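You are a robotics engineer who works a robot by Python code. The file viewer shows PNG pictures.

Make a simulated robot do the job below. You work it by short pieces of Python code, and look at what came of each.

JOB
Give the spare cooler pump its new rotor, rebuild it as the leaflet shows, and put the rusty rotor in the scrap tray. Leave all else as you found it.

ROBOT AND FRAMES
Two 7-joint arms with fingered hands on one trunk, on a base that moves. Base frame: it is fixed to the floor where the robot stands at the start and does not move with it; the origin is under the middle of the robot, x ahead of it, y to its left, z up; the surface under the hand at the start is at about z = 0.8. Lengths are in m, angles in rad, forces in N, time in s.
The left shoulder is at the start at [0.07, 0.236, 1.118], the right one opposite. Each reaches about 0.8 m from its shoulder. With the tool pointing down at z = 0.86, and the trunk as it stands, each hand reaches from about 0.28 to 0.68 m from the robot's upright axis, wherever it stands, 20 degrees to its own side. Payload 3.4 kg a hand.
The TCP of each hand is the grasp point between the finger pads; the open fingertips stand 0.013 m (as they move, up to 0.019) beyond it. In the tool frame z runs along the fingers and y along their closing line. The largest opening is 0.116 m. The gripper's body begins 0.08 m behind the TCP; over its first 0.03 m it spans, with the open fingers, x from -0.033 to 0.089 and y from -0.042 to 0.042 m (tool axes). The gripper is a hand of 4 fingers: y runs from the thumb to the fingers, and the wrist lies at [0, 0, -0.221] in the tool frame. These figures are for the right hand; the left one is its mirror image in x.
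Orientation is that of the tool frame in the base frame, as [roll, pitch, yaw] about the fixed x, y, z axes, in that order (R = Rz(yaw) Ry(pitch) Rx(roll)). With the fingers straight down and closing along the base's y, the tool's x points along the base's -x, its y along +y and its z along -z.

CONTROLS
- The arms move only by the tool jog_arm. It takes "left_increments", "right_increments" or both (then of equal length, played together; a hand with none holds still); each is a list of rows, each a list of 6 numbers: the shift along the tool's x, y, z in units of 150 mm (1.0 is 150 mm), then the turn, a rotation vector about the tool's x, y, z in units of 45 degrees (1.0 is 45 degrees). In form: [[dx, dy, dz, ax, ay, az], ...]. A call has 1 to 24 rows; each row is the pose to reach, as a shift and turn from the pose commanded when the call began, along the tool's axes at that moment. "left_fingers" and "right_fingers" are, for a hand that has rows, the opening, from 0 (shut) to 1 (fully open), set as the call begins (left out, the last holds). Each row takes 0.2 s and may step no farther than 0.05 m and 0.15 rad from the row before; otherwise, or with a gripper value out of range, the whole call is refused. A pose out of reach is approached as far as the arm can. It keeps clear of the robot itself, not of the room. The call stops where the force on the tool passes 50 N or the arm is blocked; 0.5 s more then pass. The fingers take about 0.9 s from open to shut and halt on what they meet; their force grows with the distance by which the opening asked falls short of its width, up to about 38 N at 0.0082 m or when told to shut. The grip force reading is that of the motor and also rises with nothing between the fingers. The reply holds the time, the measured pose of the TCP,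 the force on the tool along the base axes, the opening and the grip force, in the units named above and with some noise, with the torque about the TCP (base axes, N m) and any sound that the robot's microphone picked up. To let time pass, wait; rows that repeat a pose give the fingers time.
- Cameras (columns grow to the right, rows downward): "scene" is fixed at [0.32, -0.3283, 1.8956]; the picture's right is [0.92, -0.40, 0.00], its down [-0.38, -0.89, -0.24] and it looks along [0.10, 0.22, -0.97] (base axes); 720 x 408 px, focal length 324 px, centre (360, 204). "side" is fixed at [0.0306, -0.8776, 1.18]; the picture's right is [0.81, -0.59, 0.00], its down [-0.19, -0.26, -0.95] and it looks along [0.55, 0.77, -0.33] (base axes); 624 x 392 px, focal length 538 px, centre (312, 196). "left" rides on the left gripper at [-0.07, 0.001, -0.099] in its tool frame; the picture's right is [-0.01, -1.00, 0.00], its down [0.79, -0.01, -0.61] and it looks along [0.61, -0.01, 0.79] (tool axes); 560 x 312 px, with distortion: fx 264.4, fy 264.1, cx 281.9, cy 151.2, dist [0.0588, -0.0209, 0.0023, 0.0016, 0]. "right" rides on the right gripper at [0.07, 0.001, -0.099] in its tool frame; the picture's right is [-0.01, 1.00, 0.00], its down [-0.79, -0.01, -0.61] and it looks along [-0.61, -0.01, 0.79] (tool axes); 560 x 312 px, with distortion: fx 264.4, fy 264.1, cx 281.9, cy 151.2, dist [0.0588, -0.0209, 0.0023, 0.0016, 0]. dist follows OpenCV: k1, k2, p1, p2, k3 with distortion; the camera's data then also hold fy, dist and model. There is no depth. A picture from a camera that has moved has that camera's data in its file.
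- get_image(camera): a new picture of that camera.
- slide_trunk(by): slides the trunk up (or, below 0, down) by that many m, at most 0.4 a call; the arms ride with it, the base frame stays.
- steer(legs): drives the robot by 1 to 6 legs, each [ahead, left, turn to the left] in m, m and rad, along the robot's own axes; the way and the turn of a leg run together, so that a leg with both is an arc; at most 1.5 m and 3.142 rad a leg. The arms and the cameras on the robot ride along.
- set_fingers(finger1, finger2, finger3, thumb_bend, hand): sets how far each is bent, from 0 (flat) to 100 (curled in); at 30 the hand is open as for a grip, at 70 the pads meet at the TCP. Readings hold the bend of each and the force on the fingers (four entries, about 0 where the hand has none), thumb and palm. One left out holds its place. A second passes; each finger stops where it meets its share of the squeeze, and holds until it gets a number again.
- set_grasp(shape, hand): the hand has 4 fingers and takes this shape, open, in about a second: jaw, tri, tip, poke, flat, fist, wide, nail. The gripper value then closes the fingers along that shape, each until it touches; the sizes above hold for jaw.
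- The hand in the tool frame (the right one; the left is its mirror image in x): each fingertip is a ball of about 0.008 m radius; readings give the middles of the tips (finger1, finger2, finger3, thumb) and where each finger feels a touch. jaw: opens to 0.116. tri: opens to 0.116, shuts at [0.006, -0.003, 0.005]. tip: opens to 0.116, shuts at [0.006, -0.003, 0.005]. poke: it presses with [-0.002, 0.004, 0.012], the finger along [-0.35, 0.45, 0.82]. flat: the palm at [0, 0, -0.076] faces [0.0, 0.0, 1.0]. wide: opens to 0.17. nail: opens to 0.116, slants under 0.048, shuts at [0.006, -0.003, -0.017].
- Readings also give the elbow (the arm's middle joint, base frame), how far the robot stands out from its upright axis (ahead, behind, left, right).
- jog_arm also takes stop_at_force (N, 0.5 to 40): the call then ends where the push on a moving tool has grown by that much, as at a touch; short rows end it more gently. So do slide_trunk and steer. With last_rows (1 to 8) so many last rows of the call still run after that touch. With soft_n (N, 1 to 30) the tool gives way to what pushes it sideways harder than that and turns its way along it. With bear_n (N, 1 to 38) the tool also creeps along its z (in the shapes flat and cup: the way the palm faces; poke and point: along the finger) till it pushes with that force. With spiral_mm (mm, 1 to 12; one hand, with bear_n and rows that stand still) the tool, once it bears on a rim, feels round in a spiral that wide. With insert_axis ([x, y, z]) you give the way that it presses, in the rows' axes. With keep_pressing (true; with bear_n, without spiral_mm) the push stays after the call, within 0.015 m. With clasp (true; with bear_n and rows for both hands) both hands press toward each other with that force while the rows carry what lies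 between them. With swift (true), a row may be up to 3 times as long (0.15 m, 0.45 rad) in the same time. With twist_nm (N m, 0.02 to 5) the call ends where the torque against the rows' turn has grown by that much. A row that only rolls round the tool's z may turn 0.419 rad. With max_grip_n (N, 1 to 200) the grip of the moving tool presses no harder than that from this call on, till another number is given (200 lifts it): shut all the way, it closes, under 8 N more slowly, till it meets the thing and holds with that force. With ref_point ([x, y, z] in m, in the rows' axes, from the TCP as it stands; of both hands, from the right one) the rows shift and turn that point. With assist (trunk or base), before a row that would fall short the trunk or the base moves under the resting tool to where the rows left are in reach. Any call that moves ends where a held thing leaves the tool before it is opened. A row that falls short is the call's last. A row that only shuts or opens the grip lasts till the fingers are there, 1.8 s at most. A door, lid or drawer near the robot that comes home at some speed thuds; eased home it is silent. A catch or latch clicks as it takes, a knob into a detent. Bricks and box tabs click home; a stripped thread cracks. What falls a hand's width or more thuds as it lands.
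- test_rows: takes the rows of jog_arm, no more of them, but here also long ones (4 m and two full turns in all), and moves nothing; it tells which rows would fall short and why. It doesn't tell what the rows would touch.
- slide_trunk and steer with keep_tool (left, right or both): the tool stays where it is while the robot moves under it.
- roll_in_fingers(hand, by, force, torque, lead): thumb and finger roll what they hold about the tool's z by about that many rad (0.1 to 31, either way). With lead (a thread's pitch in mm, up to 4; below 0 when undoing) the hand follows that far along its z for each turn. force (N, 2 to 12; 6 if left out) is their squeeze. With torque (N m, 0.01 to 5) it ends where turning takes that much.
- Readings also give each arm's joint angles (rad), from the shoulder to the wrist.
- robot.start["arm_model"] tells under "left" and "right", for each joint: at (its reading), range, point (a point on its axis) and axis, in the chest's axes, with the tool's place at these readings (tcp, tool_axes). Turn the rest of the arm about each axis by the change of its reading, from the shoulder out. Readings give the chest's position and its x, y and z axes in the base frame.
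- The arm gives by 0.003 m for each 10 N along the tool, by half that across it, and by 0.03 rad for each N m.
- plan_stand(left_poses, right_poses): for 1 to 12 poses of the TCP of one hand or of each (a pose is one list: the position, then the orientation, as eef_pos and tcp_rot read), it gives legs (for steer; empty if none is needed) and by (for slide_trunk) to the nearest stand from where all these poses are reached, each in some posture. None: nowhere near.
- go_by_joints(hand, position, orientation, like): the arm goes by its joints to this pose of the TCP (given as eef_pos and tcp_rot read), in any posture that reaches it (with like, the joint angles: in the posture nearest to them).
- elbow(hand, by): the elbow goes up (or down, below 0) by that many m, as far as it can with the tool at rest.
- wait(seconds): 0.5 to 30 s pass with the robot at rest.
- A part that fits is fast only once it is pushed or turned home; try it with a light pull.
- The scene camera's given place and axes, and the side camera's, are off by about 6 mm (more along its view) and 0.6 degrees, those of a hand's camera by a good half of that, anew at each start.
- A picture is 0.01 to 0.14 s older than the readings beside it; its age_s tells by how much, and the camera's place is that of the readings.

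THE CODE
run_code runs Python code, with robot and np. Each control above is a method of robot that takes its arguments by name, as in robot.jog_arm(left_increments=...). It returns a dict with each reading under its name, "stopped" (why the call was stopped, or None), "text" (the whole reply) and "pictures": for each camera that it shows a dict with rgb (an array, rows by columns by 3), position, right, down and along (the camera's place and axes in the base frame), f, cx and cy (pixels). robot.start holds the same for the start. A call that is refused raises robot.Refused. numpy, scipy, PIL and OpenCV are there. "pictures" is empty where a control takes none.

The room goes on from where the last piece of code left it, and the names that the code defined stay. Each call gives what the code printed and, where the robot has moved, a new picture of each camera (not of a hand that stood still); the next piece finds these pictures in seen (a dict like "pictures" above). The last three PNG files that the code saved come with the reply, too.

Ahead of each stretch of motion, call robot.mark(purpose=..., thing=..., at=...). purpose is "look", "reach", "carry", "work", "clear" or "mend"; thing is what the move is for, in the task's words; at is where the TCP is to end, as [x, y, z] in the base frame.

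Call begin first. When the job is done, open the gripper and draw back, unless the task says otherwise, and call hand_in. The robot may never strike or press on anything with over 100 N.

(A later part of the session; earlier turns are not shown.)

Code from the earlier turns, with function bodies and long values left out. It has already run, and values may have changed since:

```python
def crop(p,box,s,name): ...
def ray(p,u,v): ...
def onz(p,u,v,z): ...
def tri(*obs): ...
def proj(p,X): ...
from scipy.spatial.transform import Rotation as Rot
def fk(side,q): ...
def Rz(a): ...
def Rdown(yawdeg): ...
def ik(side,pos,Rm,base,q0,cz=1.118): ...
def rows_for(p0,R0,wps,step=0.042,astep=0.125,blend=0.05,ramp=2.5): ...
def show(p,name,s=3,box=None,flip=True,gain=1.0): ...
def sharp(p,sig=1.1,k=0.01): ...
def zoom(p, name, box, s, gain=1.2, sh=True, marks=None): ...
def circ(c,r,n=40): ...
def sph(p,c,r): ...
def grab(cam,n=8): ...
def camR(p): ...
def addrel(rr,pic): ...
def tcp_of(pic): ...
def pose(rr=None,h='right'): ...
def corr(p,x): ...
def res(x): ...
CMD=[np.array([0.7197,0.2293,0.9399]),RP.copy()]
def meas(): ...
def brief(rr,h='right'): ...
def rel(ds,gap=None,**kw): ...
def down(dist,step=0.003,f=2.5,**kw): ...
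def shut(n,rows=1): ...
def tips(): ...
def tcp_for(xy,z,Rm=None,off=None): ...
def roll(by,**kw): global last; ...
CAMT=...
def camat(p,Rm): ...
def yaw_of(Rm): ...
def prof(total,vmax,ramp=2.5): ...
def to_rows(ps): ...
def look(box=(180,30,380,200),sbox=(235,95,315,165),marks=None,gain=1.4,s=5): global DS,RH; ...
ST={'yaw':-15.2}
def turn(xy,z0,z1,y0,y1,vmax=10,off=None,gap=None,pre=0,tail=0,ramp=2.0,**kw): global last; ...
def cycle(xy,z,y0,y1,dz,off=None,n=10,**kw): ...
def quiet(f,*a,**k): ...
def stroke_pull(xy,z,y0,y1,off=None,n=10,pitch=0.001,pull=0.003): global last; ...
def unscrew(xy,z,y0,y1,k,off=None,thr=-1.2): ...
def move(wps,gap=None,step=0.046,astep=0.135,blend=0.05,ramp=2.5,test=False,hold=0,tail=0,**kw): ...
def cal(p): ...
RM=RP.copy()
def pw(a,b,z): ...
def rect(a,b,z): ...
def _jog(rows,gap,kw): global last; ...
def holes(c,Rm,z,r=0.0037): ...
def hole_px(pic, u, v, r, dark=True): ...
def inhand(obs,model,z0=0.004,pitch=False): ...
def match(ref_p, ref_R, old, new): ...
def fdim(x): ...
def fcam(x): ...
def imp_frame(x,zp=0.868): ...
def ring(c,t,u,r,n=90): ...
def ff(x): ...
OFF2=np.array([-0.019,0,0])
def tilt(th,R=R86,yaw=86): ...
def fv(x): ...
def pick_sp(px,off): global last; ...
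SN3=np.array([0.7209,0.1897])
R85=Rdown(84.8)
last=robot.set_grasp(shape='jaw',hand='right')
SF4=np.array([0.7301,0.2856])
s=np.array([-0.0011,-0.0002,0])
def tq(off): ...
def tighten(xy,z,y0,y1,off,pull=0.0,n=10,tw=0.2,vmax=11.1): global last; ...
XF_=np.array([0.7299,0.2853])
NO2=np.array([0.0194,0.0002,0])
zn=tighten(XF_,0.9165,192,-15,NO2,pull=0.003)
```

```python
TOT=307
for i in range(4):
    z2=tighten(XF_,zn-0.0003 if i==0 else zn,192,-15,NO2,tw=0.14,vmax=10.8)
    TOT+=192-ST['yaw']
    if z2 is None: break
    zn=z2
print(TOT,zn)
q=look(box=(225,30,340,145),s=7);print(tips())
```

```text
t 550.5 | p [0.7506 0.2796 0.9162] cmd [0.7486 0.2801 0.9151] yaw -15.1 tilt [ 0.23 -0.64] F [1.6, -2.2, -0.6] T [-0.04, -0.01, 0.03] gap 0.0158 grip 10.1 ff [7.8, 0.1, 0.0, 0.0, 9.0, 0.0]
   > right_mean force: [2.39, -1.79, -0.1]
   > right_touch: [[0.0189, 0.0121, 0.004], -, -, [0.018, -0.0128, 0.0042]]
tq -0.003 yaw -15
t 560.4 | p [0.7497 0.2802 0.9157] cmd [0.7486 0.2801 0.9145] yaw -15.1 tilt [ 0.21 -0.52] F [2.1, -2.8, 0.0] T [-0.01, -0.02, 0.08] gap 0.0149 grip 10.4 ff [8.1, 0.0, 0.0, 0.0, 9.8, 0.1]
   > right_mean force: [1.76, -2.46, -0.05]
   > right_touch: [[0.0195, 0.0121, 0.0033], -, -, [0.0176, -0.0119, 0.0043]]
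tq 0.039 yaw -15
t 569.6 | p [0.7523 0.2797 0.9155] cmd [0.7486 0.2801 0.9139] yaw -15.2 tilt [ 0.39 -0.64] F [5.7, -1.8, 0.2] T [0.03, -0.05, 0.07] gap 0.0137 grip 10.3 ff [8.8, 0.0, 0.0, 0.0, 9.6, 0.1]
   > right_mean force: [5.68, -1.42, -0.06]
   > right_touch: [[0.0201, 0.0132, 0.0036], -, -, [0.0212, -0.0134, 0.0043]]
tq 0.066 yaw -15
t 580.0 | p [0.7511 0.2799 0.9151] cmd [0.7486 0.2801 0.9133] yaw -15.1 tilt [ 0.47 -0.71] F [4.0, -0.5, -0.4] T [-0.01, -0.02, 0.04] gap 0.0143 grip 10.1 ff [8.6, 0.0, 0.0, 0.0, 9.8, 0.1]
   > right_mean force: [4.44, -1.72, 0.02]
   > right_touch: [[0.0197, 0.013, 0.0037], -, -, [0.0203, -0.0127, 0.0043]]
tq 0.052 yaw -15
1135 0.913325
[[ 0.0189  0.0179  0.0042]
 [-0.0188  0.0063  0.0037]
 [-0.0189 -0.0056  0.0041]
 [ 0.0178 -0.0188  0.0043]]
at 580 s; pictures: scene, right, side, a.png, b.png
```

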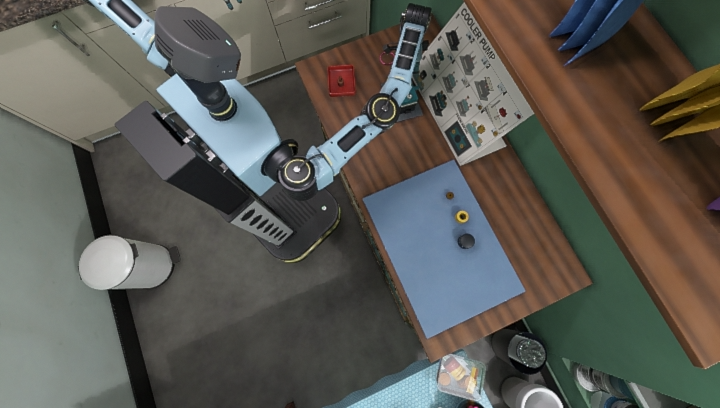

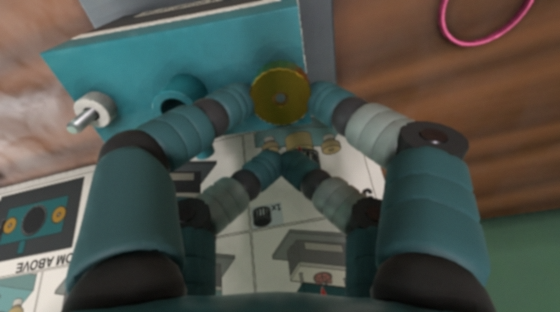

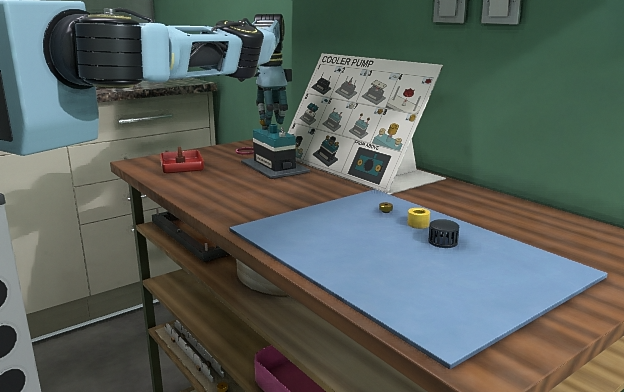

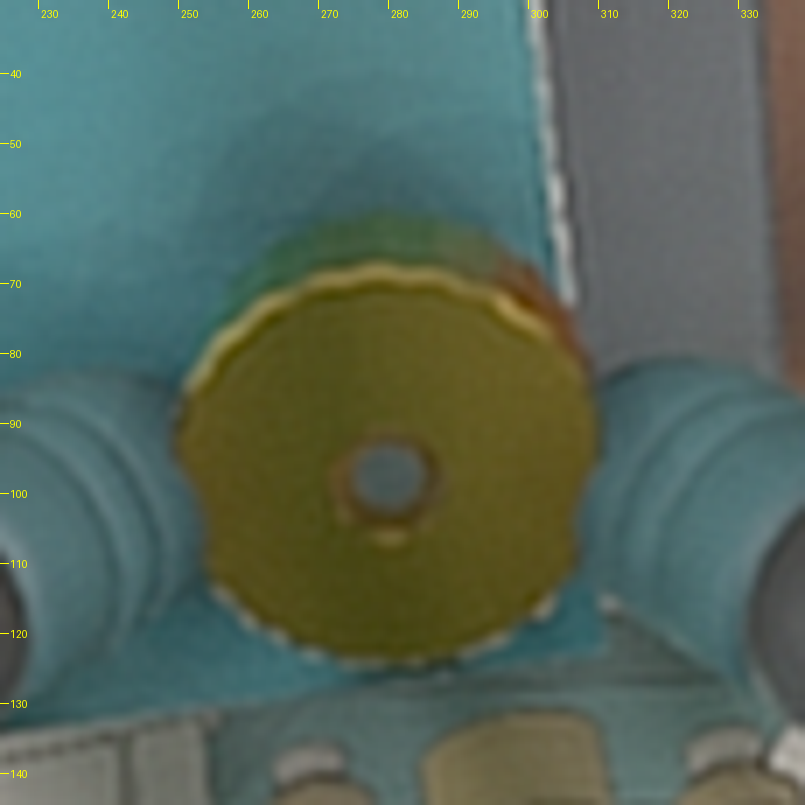

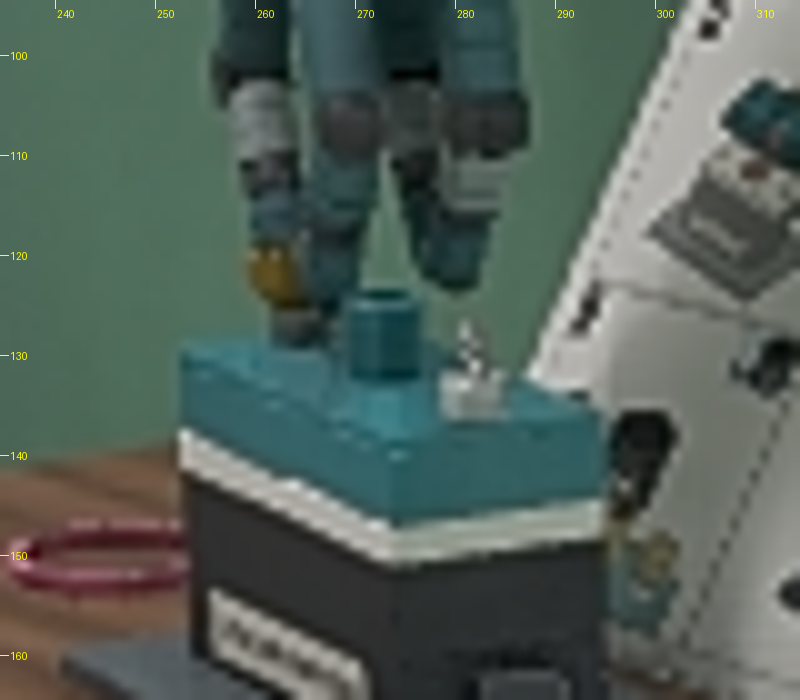

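```python
XF_=XF_+[0.0008,-0.0003]
z2=tighten(XF_,0.9130,165,5,NO2,tw=0.12,vmax=8.4)
TOT+=165-ST['yaw'];print(TOT)
q=look(box=(225,30,340,145),s=7);print(tips());print(last['chest position'],last['right_joint angles'])
```

```text
t 590.0 | p [0.7505 0.2881 0.9132] cmd [0.75   0.2865 0.9126] yaw 5.3 tilt [ 0.36 -0.27] F [-2.9, -1.9, -0.1] T [-0.03, -0.02, 0.04] gap 0.0146 grip 10.0 ff [8.0, 0.0, 0.1, 0.0, 9.4, 0.0]
   > right_mean force: [-2.79, -2.06, 0.51]
   > right_touch: [[0.0171, 0.0122, 0.0037], -, -, [0.0193, -0.0121, 0.0043]]
tq 0.008 yaw 5
1295
[[ 0.0188  0.018   0.0036]
 [-0.0185  0.0049  0.0039]
 [-0.0192 -0.0061  0.0035]
 [ 0.0194 -0.0183  0.0046]]
[0.126, 0.1655, 1.1197] [1.525, 0.108, -1.335, 0.625, -1.794, 1.663, 2.361]
at 590 s; pictures: scene, right, side, a.png, b.png
```

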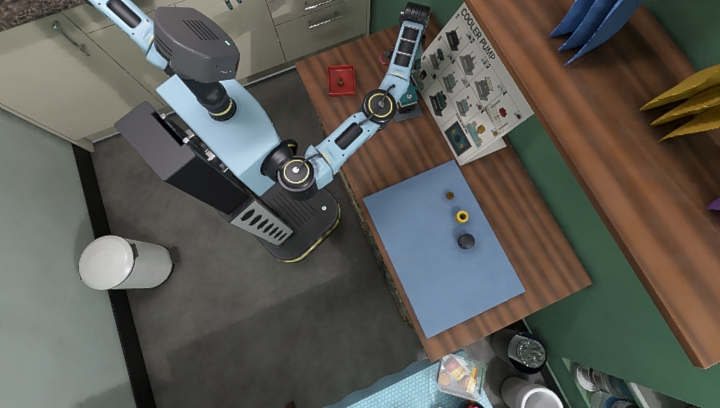

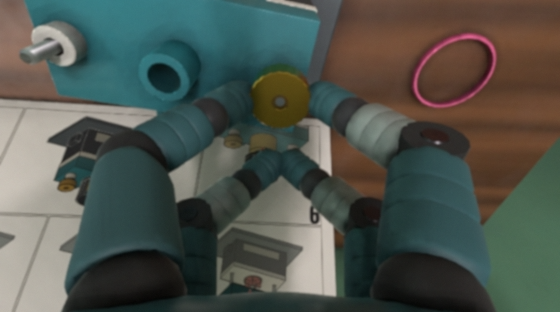

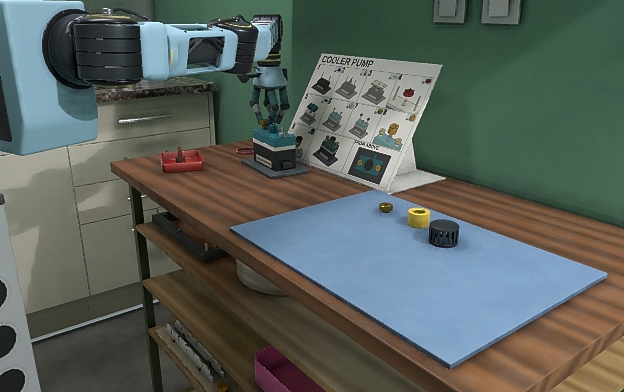

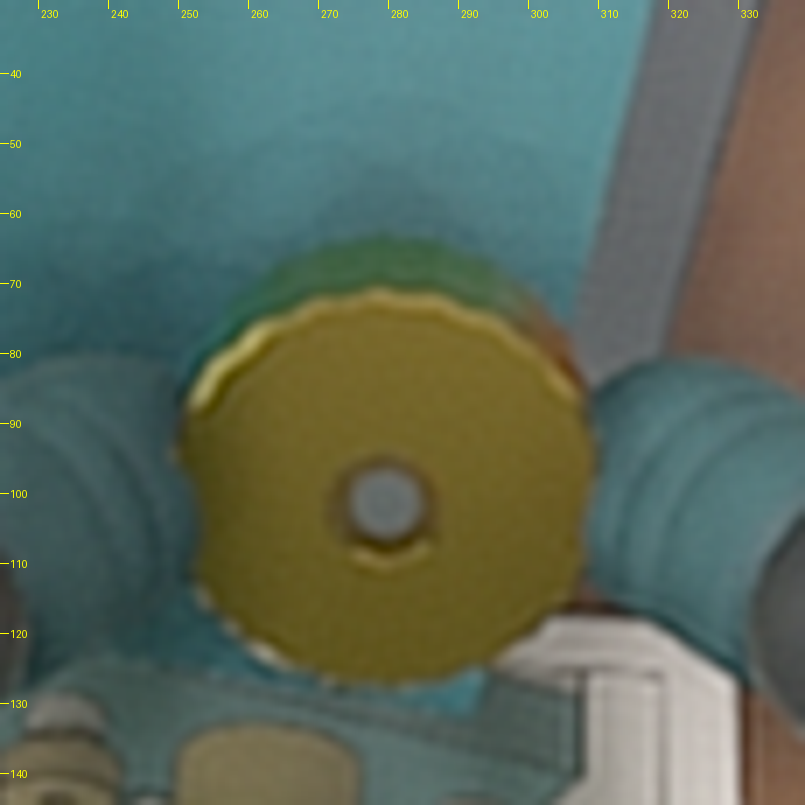

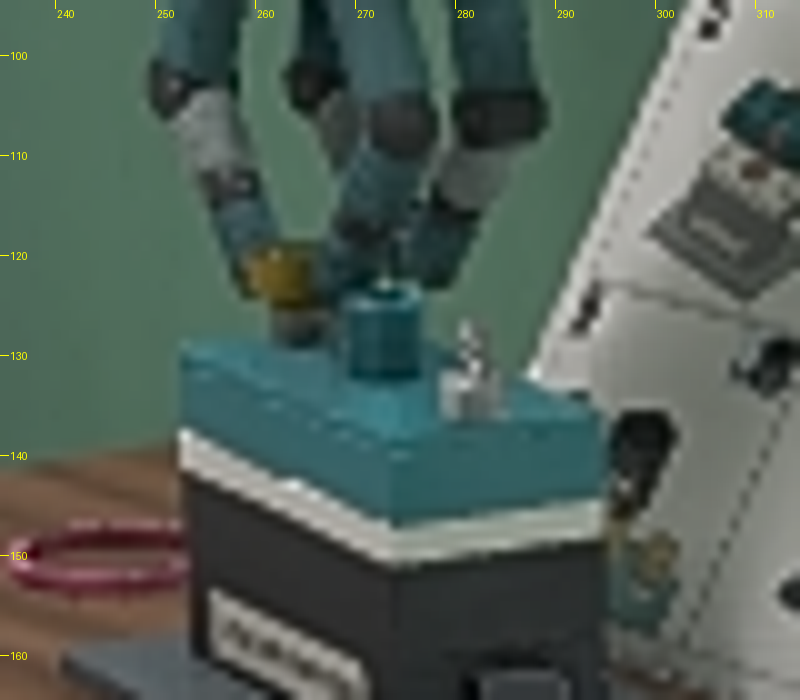

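```python
XF_=XF_+[-0.0004,-0.0004]
z2=tighten(XF_,0.9128,165,5,NO2,tw=0.12,vmax=8.4)
TOT+=165-ST['yaw'];print(TOT)
q=look(box=(225,30,340,145),s=7);print(tips());print(last['chest position'],last['right_joint angles'])
```

```text
t 599.0 | p [0.7501 0.2877 0.9142] cmd [0.7496 0.2864 0.9124] yaw 5.9 tilt [ 0.31 -0.55] F [-1.8, 2.4, 0.9] T [0.02, 0.02, 0.11] gap 0.0141 grip 9.7 ff [10.8, 0.0, 0.0, 0.1, 8.9, 0.0]
   > right_touch: [[0.0169, 0.0139, 0.0039], -, -, [0.019, -0.0123, 0.0042]]
   > stopped in row 23 (right hand): the torque grew by the amount asked; the commanded pose is now the measured one
tq 0.160 yaw 5.944988998422087
1454.055011001578
[[ 0.0194  0.0186  0.0039]
 [-0.0193  0.0052  0.0037]
 [-0.0182 -0.0058  0.0041]
 [ 0.0178 -0.0178  0.0042]]
[0.1257, 0.1662, 1.1218] [1.513, 0.103, -1.307, 0.618, -1.824, 1.672, 2.346]
at 599 s; pictures: scene, side, a.png, b.png
```

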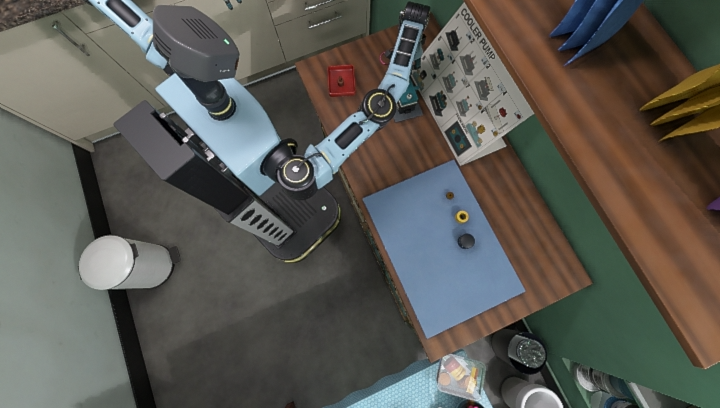

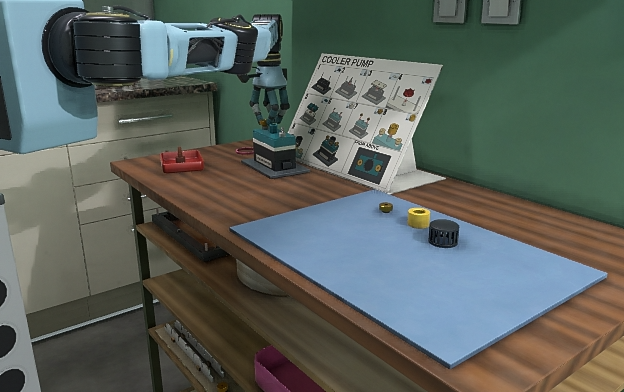

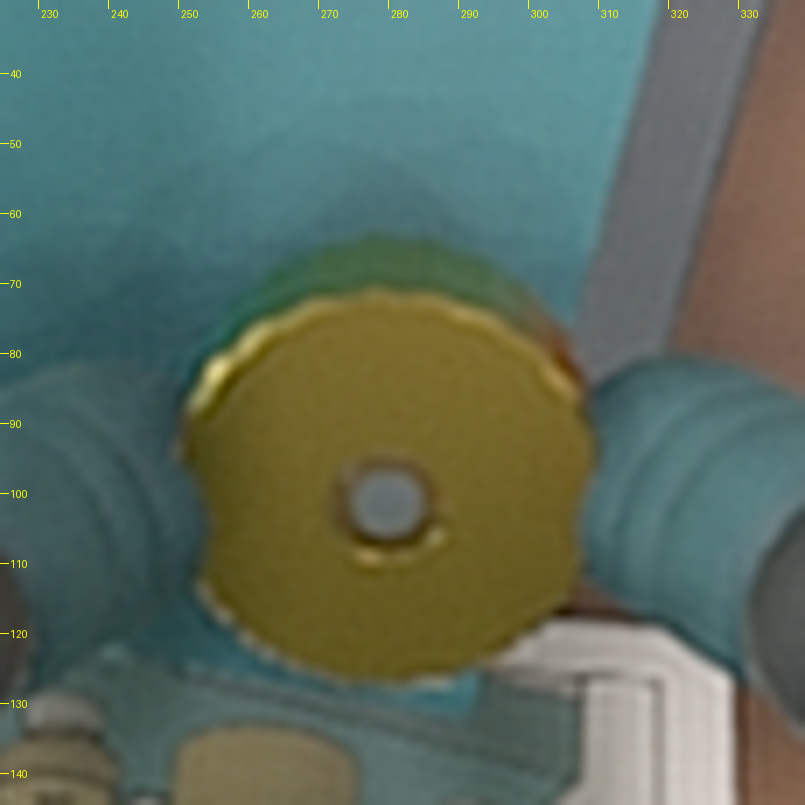

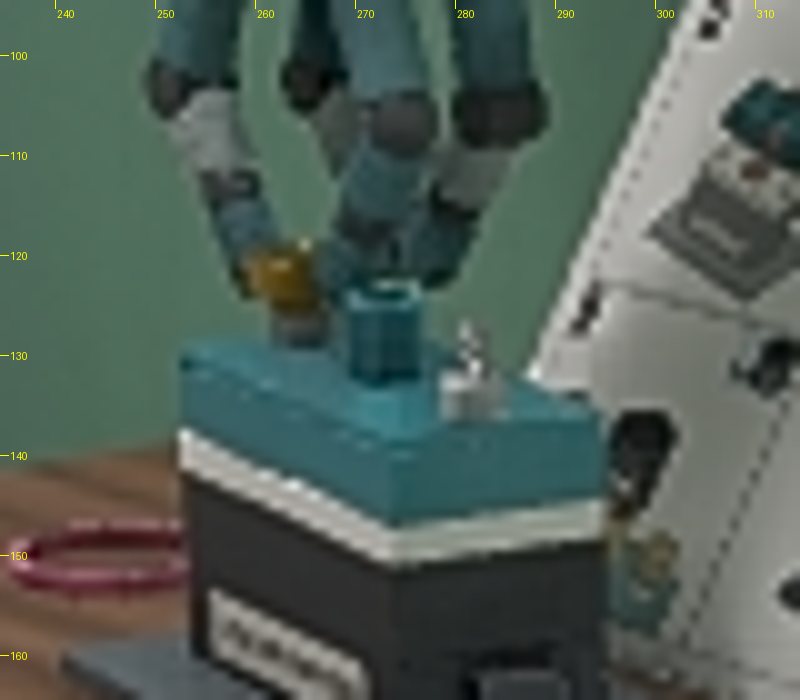

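```python
y=ST['yaw']
turn(XF_,CMD[0][2],CMD[0][2],y,y-14,vmax=2.5,off=NO2,tail=2,twist_nm=0.08)
print(tq(NO2),ST['yaw'])
q=look(box=(225,30,340,145),s=7);print(tips())
```

```text
t 601.4 | p [0.7538 0.2819 0.9142] cmd [0.7495 0.2817 0.9124] yaw -8.3 tilt [ 0.28 -0.69] F [5.2, 1.6, 0.3] T [-0.01, -0.04, 0.07] gap 0.0141 grip 9.6 ff [8.1, 0.0, 0.0, 0.0, 9.0, 0.0]
   > right_mean force: [5.4, 1.1, 0.31]
   > right_touch: [[0.0209, 0.0114, 0.0036], -, -, [0.0217, -0.0123, 0.0031]]
0.11585434929636904 -8.055011001577913
[[ 0.0187  0.0184  0.0047]
 [-0.0193  0.0052  0.0037]
 [-0.0182 -0.0058  0.0041]
 [ 0.0175 -0.0171  0.0036]]
at 601 s; pictures: scene, right, side, a.png, b.png
```

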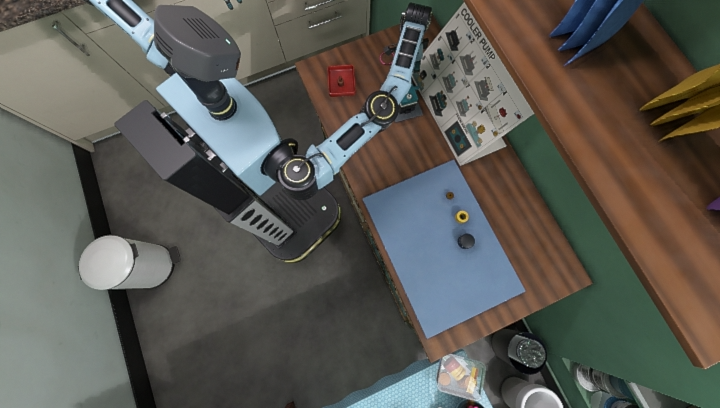

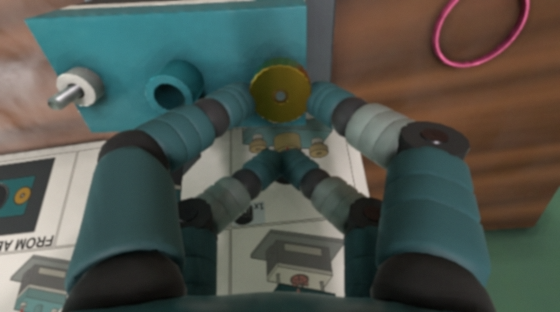

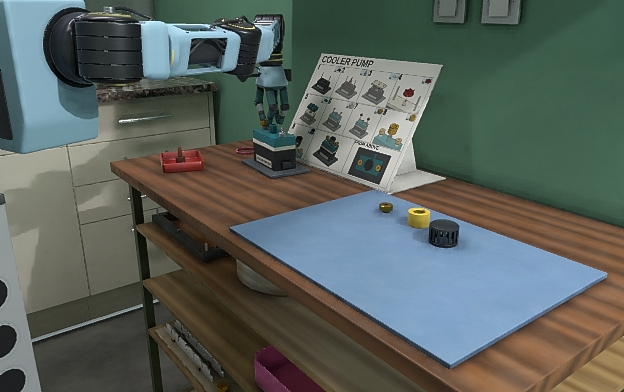

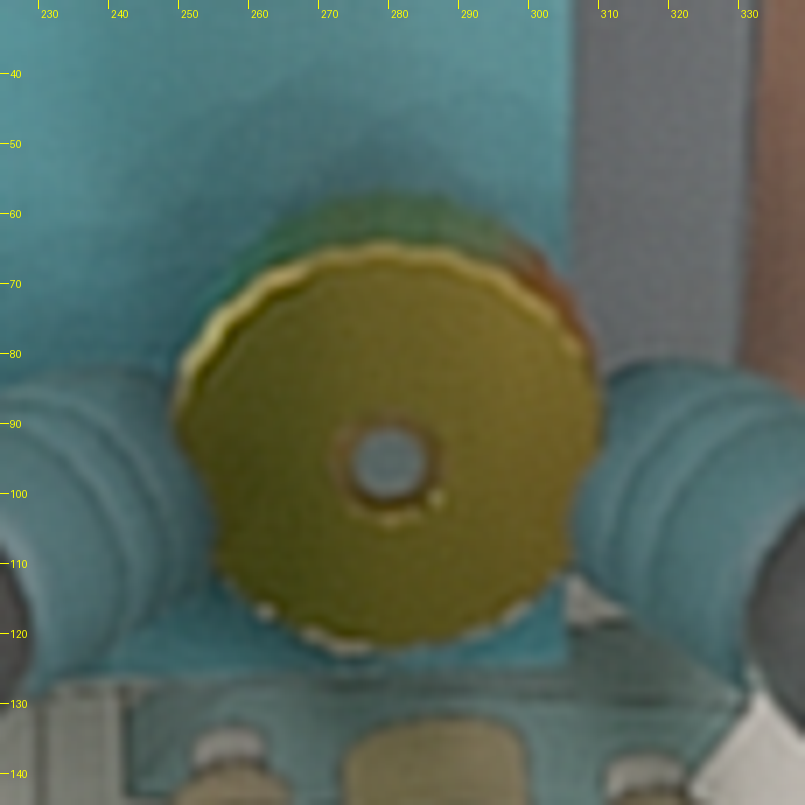

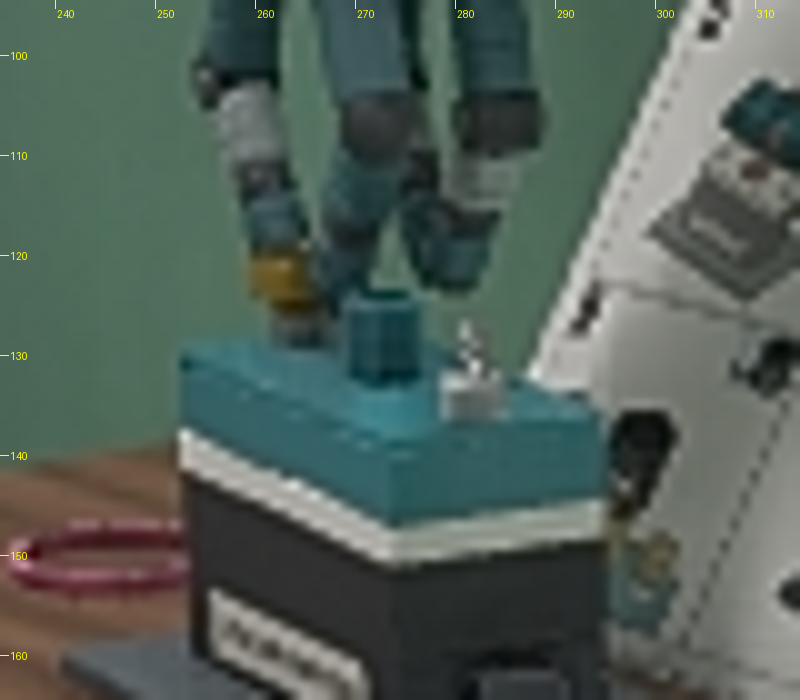

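```python
robot.mark(purpose='clear',thing='brass thumb nut',at=(CMD[0]+[0,0,0.04]).round(4).tolist())
rel([(0,0,0),(0,0,0.004),(0,0,0.018),(0,0,0.038)],gap=0.040)
NA=grab('right',4);qa=camat(*CMD);qa['rgb']=NA['rgb']
nn=np.array([0.72,-0.172])
robot.mark(purpose='reach',thing='brass thumb nut',at=tcp_for(nn,0.8225,RM,OFF2).round(4).tolist())
move([(np.array([0.73,0.10,0.955]),Rdown(35)),(tcp_for(nn,0.91,RM,OFF2),RM),(tcp_for(nn,0.848,RM,OFF2),RM)],step=0.055,swift=True)
q=look(box=(230,90,335,195),s=8,marks=[circ(np.r_[nn,0.822],0.013),[np.r_[nn,0.822]]])
zoom(qa,'c.png',(40,0,340,140),4,marks=[[np.r_[SN3,0.912]],[np.r_[SF4,0.912]],[np.r_[0.7254,0.2372,0.91]]])
```

```text
t 604.5 | p [0.7504 0.2821 0.9527] cmd [0.7495 0.2817 0.9504] yaw -8.1 tilt [ 0.15 -0.6 ] F [-0.4, -0.6, -0.3] T [-0.03, 0.0, -0.01] gap 0.0393 grip 0.0 ff [0.1, 0.0, 0.1, 0.1, 0.0, 0.0]
t 608.8 | p [ 0.7176 -0.1906  0.8529] cmd [ 0.7194 -0.191   0.848 ] yaw 87.5 tilt [ 0.43 -0.62] F [1.3, -0.6, 0.2] T [-0.01, 0.01, 0.0] gap 0.0393 grip 0.0 ff [0.0, 0.0, 0.0, 0.0, 0.1, 0.0]
at 609 s; pictures: scene, right, side, a.png, b.png, c.png
```

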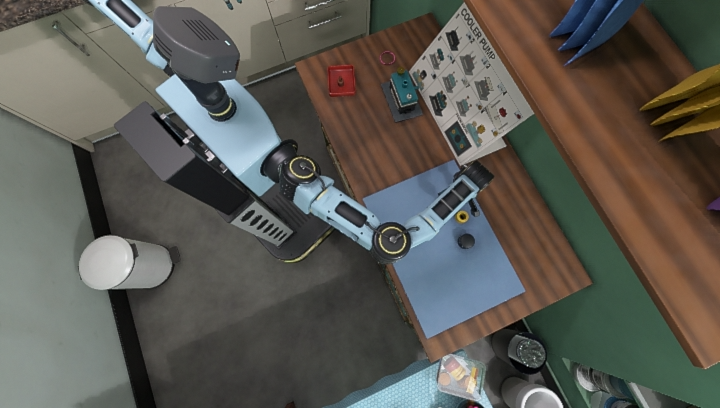

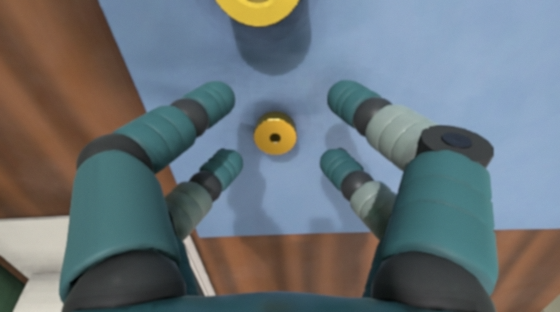

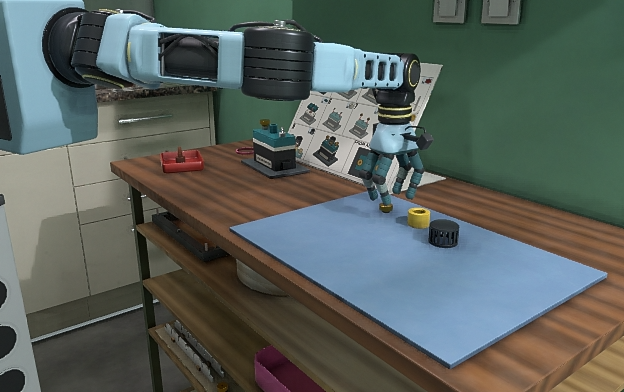

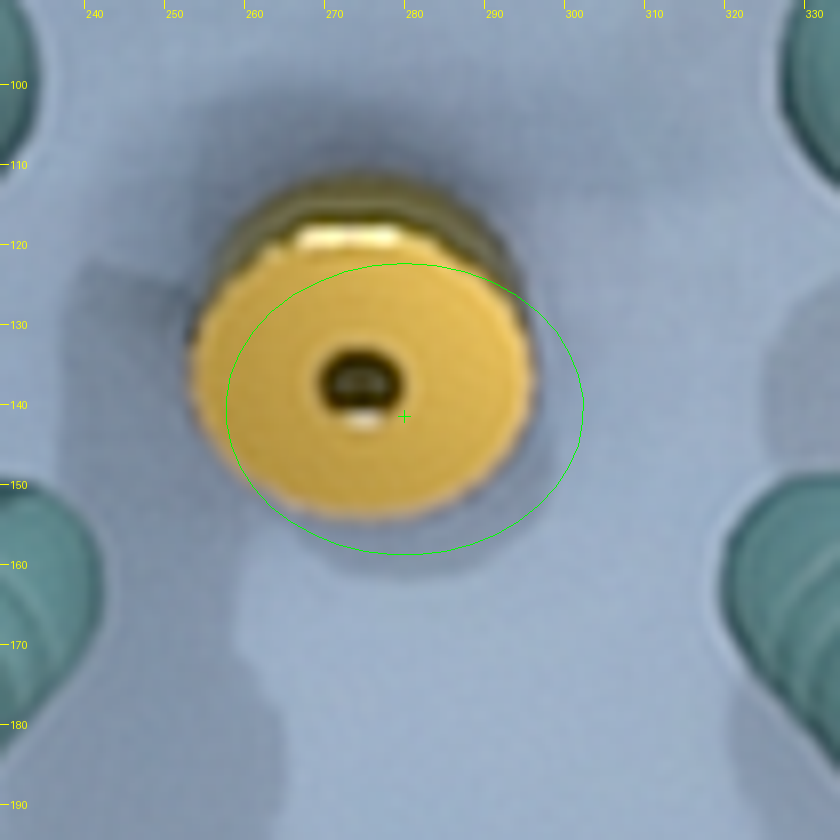

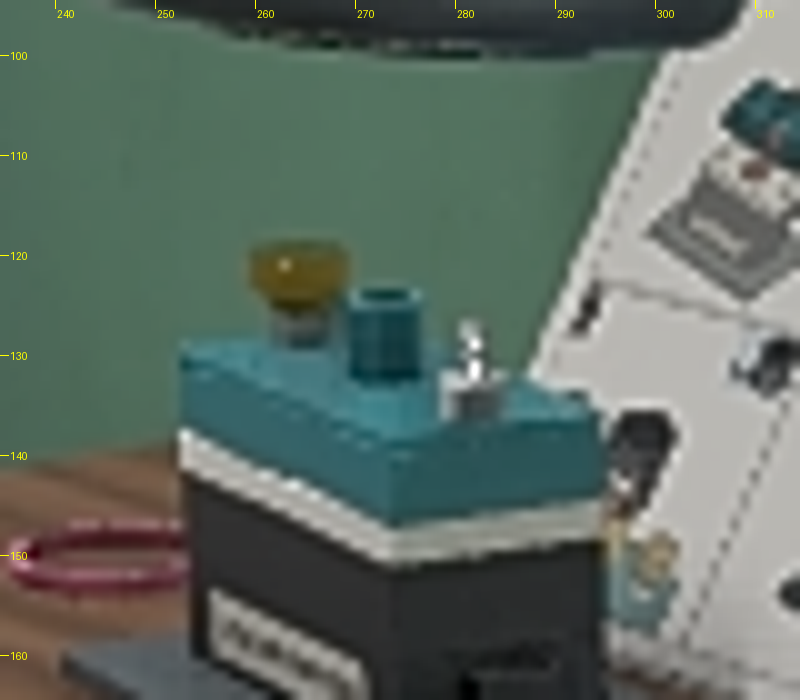

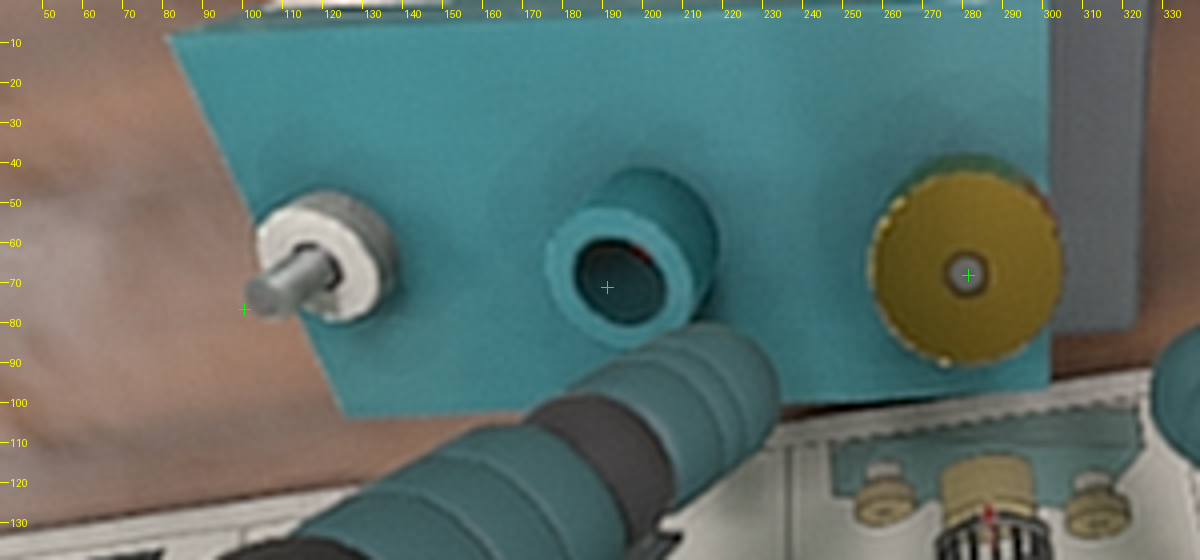

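```python
def resync(dp,dtilt,dyaw):
    m,Rm=meas();tl=Rm[:2,2]-np.radians(dtilt)
    CMD[0]=m-np.array(dp);CMD[1]=Rot.from_rotvec([tl[1],-tl[0],0]).as_matrix()@Rdown(yaw_of(Rm)-dyaw)
    print(CMD[0],yaw_of(CMD[1]),np.degrees(CMD[1][:2,2]))
resync((0.002,0.0006,0.0012),(0.16,-0.29),0.2)
q=camat(*CMD);c=onz(q,274.7,137.3,0.8205)[:2];print(c)
OFFN=np.array([-0.0198,0,0])
move([(tcp_for(c,0.830,RM,OFFN),RM)],step=0.02)
down(0.0075,0.0025,2.0)
q=look(box=(230,125,335,220),s=8,marks=[[np.r_[c,0.8215]]]);print(tips())
```

```text
[ 0.7156 -0.1912  0.8517] 87.31426682780342 [ 0.272  -0.3284]
[ 0.7199 -0.1721]
t 609.9 | p [ 0.7221 -0.1907  0.8313] cmd [ 0.7193 -0.1919  0.83  ] yaw 88.7 tilt [-0.01  0.02] F [-1.1, 1.1, -0.8] T [0.01, -0.02, 0.0] gap 0.0393 grip 0.1 ff [0.0, 0.0, 0.0, 0.0, 0.1, 0.0]
t 610.9 | p [ 0.722  -0.1906  0.8239] cmd [ 0.7193 -0.1919  0.8225] yaw 88.7 tilt [ 0.07 -0.02] F [0.4, -0.5, -1.9] T [0.0, 0.04, -0.02] gap 0.0393 grip 0.1 ff [0.1, 0.1, 0.1, 0.1, 0.1, 0.0]
[[ 0.019   0.0281  0.0053]
 [-0.0188  0.0282  0.0053]
 [-0.0192 -0.028   0.0052]
 [ 0.0174 -0.0281  0.0048]]
at 611 s; pictures: scene, right, side, a.png, b.png
```

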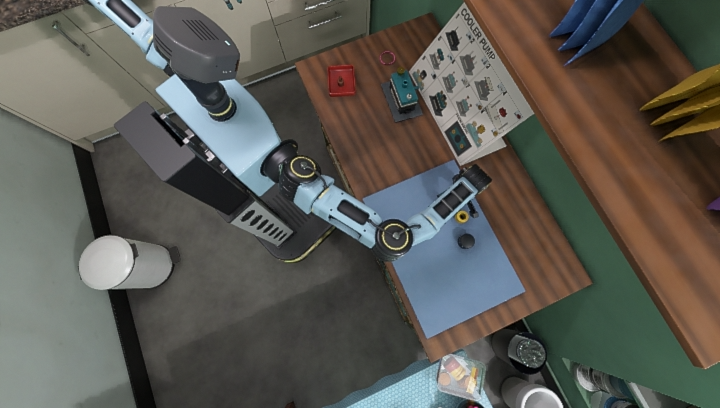

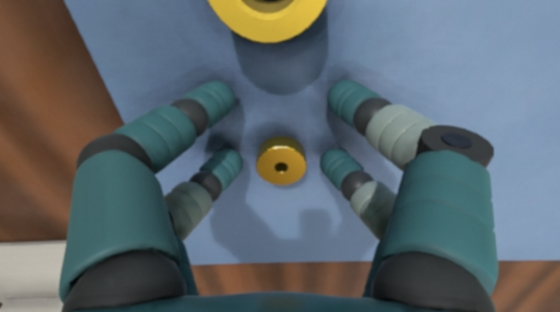

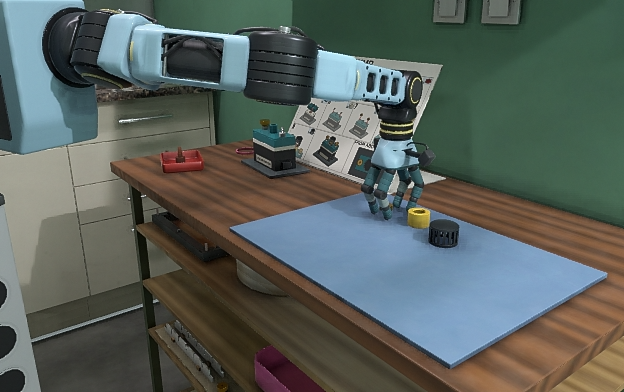

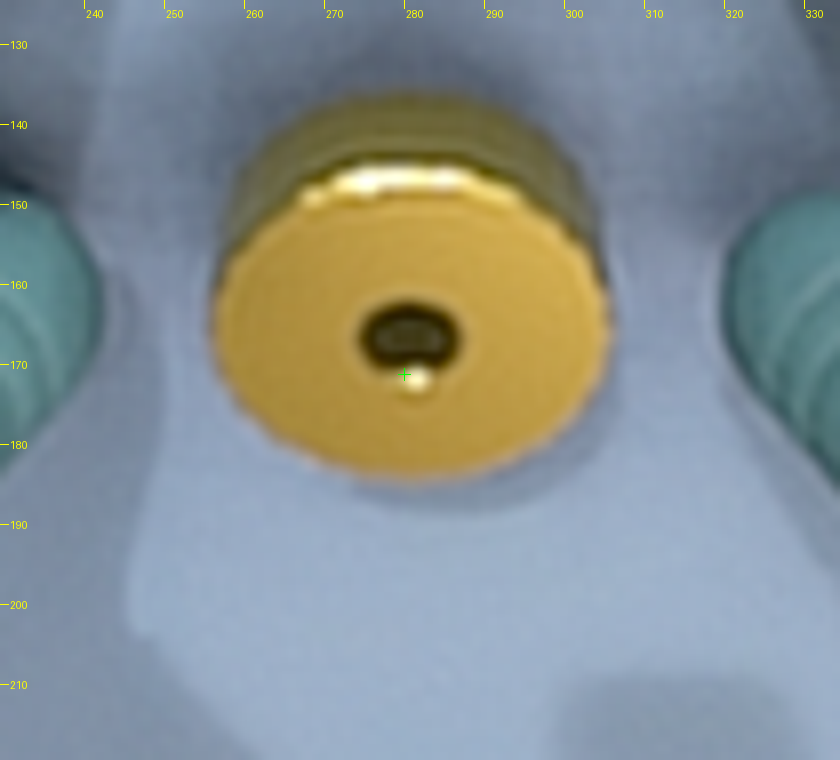

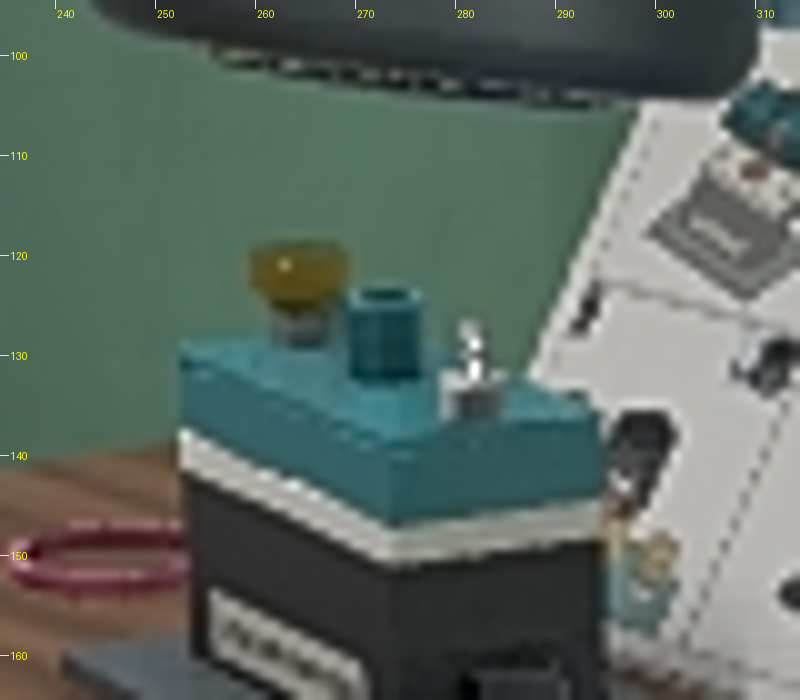

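```python
rel([(0,0,-0.0012)]*4,gap=0,max_grip_n=10)
robot.mark(purpose='carry',thing='brass thumb nut',at=tcp_for(SN3,0.917,R85,OFFN).round(4).tolist())
rel([(0,0,0.002),(0,0,0.012)])
q=look(box=(230,125,335,220),s=8);print(tips())
```

```text
t 612.2 | p [ 0.7216 -0.1911  0.8226] cmd [ 0.7193 -0.1919  0.8213] yaw 88.7 tilt [-0.01 -0.02] F [-0.2, -0.1, 1.0] T [0.0, 0.02, 0.03] gap 0.0061 grip 0.1 ff [0.1, 1.1, 0.5, 0.1, 0.0, 0.0]
   > right_mean force: [-0.24, -0.13, 0.42]
   > right_touch: [-, [-0.0176, 0.016, 0.0096], [-0.019, -0.0119, 0.005], -]
t 613.2 | p [ 0.7221 -0.1905  0.8345] cmd [ 0.7193 -0.1919  0.8333] yaw 88.7 tilt [ 0.06 -0.06] F [-0.7, -0.4, -0.6] T [0.0, 0.02, -0.03] gap 0.0045 grip 10.3 ff [0.0, 8.5, 8.5, 0.0, 0.0, 0.0]
   > right_touch: [-, [-0.0183, 0.0106, 0.0039], [-0.0195, -0.0123, 0.0038], -]
[[ 0.019   0.0083  0.0035]
 [-0.0186  0.0179  0.0042]
 [-0.0183 -0.0173  0.004 ]
 [ 0.0176 -0.0032  0.0039]]
at 613 s; pictures: scene, right, side, a.png, b.png
```

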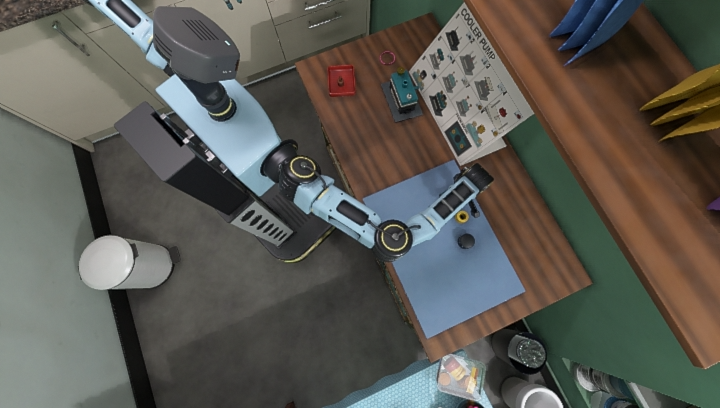

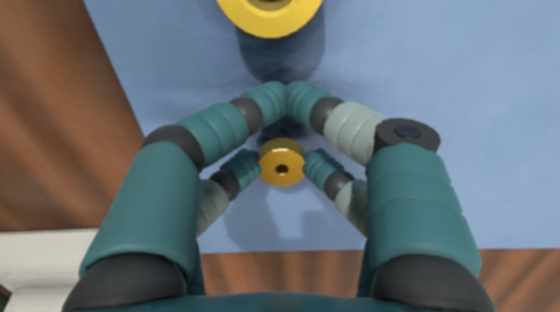

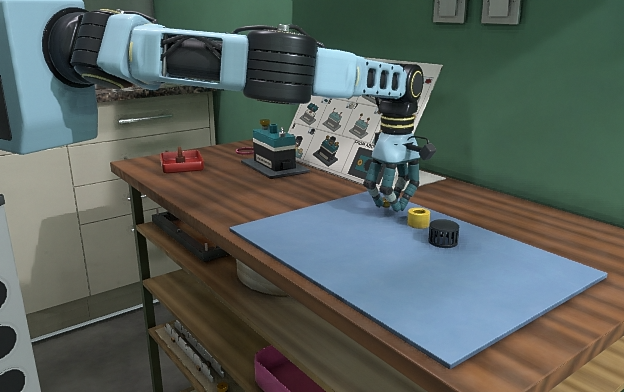

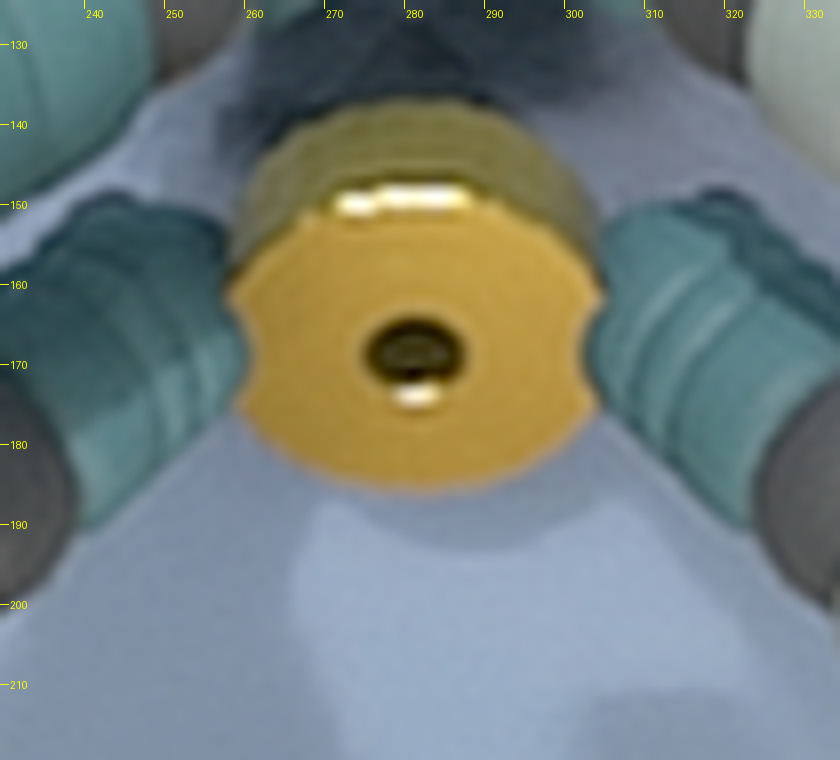

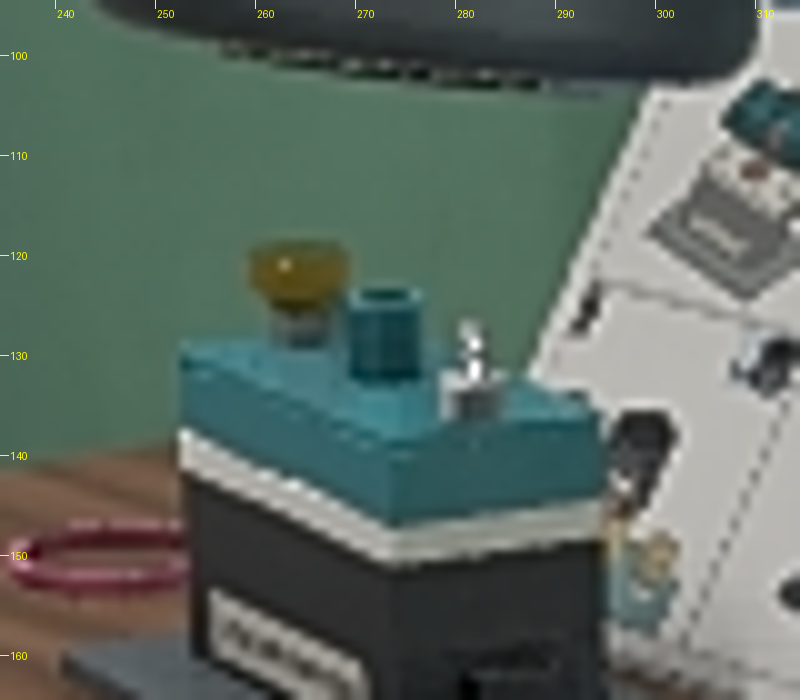

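```python
h=onz(CAMT,281.4,168.9,0.0012);print(h);NO=np.r_[h[:2],0]
SN4=np.array([0.7198,0.1896]);p=CMD[0].copy()
move([(p+[0,0,0.07],RM),(np.array([0.718,0.04,0.955]),R85),(tcp_for(SN4,0.955,R85,NO),R85,0.015),(tcp_for(SN4,0.936,R85,NO),R85)])
IN4=(SN4+SF4)/2
mkN=[[np.r_[SN4,0.912]],circ(np.r_[SN4,0.899],0.008),circ(np.r_[SN4,0.8903],0.008),circ(np.r_[IN4,0.910],0.006),circ(np.r_[SF4,0.913],0.0125),[np.r_[SF4,0.912]]]
q=look(box=(235,100,330,260),s=7,marks=mkN);print(tips())
```

```text
[-0.0183  0.0007  0.0012]
t 616.8 | p [0.7179 0.1719 0.9365] cmd [0.7188 0.1713 0.936 ] yaw 85.2 tilt [ 0.19 -0.42] F [-0.1, 0.3, -0.7] T [0.02, 0.01, -0.02] gap 0.0044 grip 10.0 ff [0.1, 8.5, 8.4, 0.1, 0.0, 0.0]
   > right_touch: [-, [-0.0177, 0.0115, 0.0041], [-0.0189, -0.0117, 0.0039], -]
[[ 0.019   0.0083  0.0035]
 [-0.0186  0.0179  0.0042]
 [-0.0183 -0.0173  0.004 ]
 [ 0.0176 -0.0032  0.0039]]
at 617 s; pictures: scene, right, side, a.png, b.png
```

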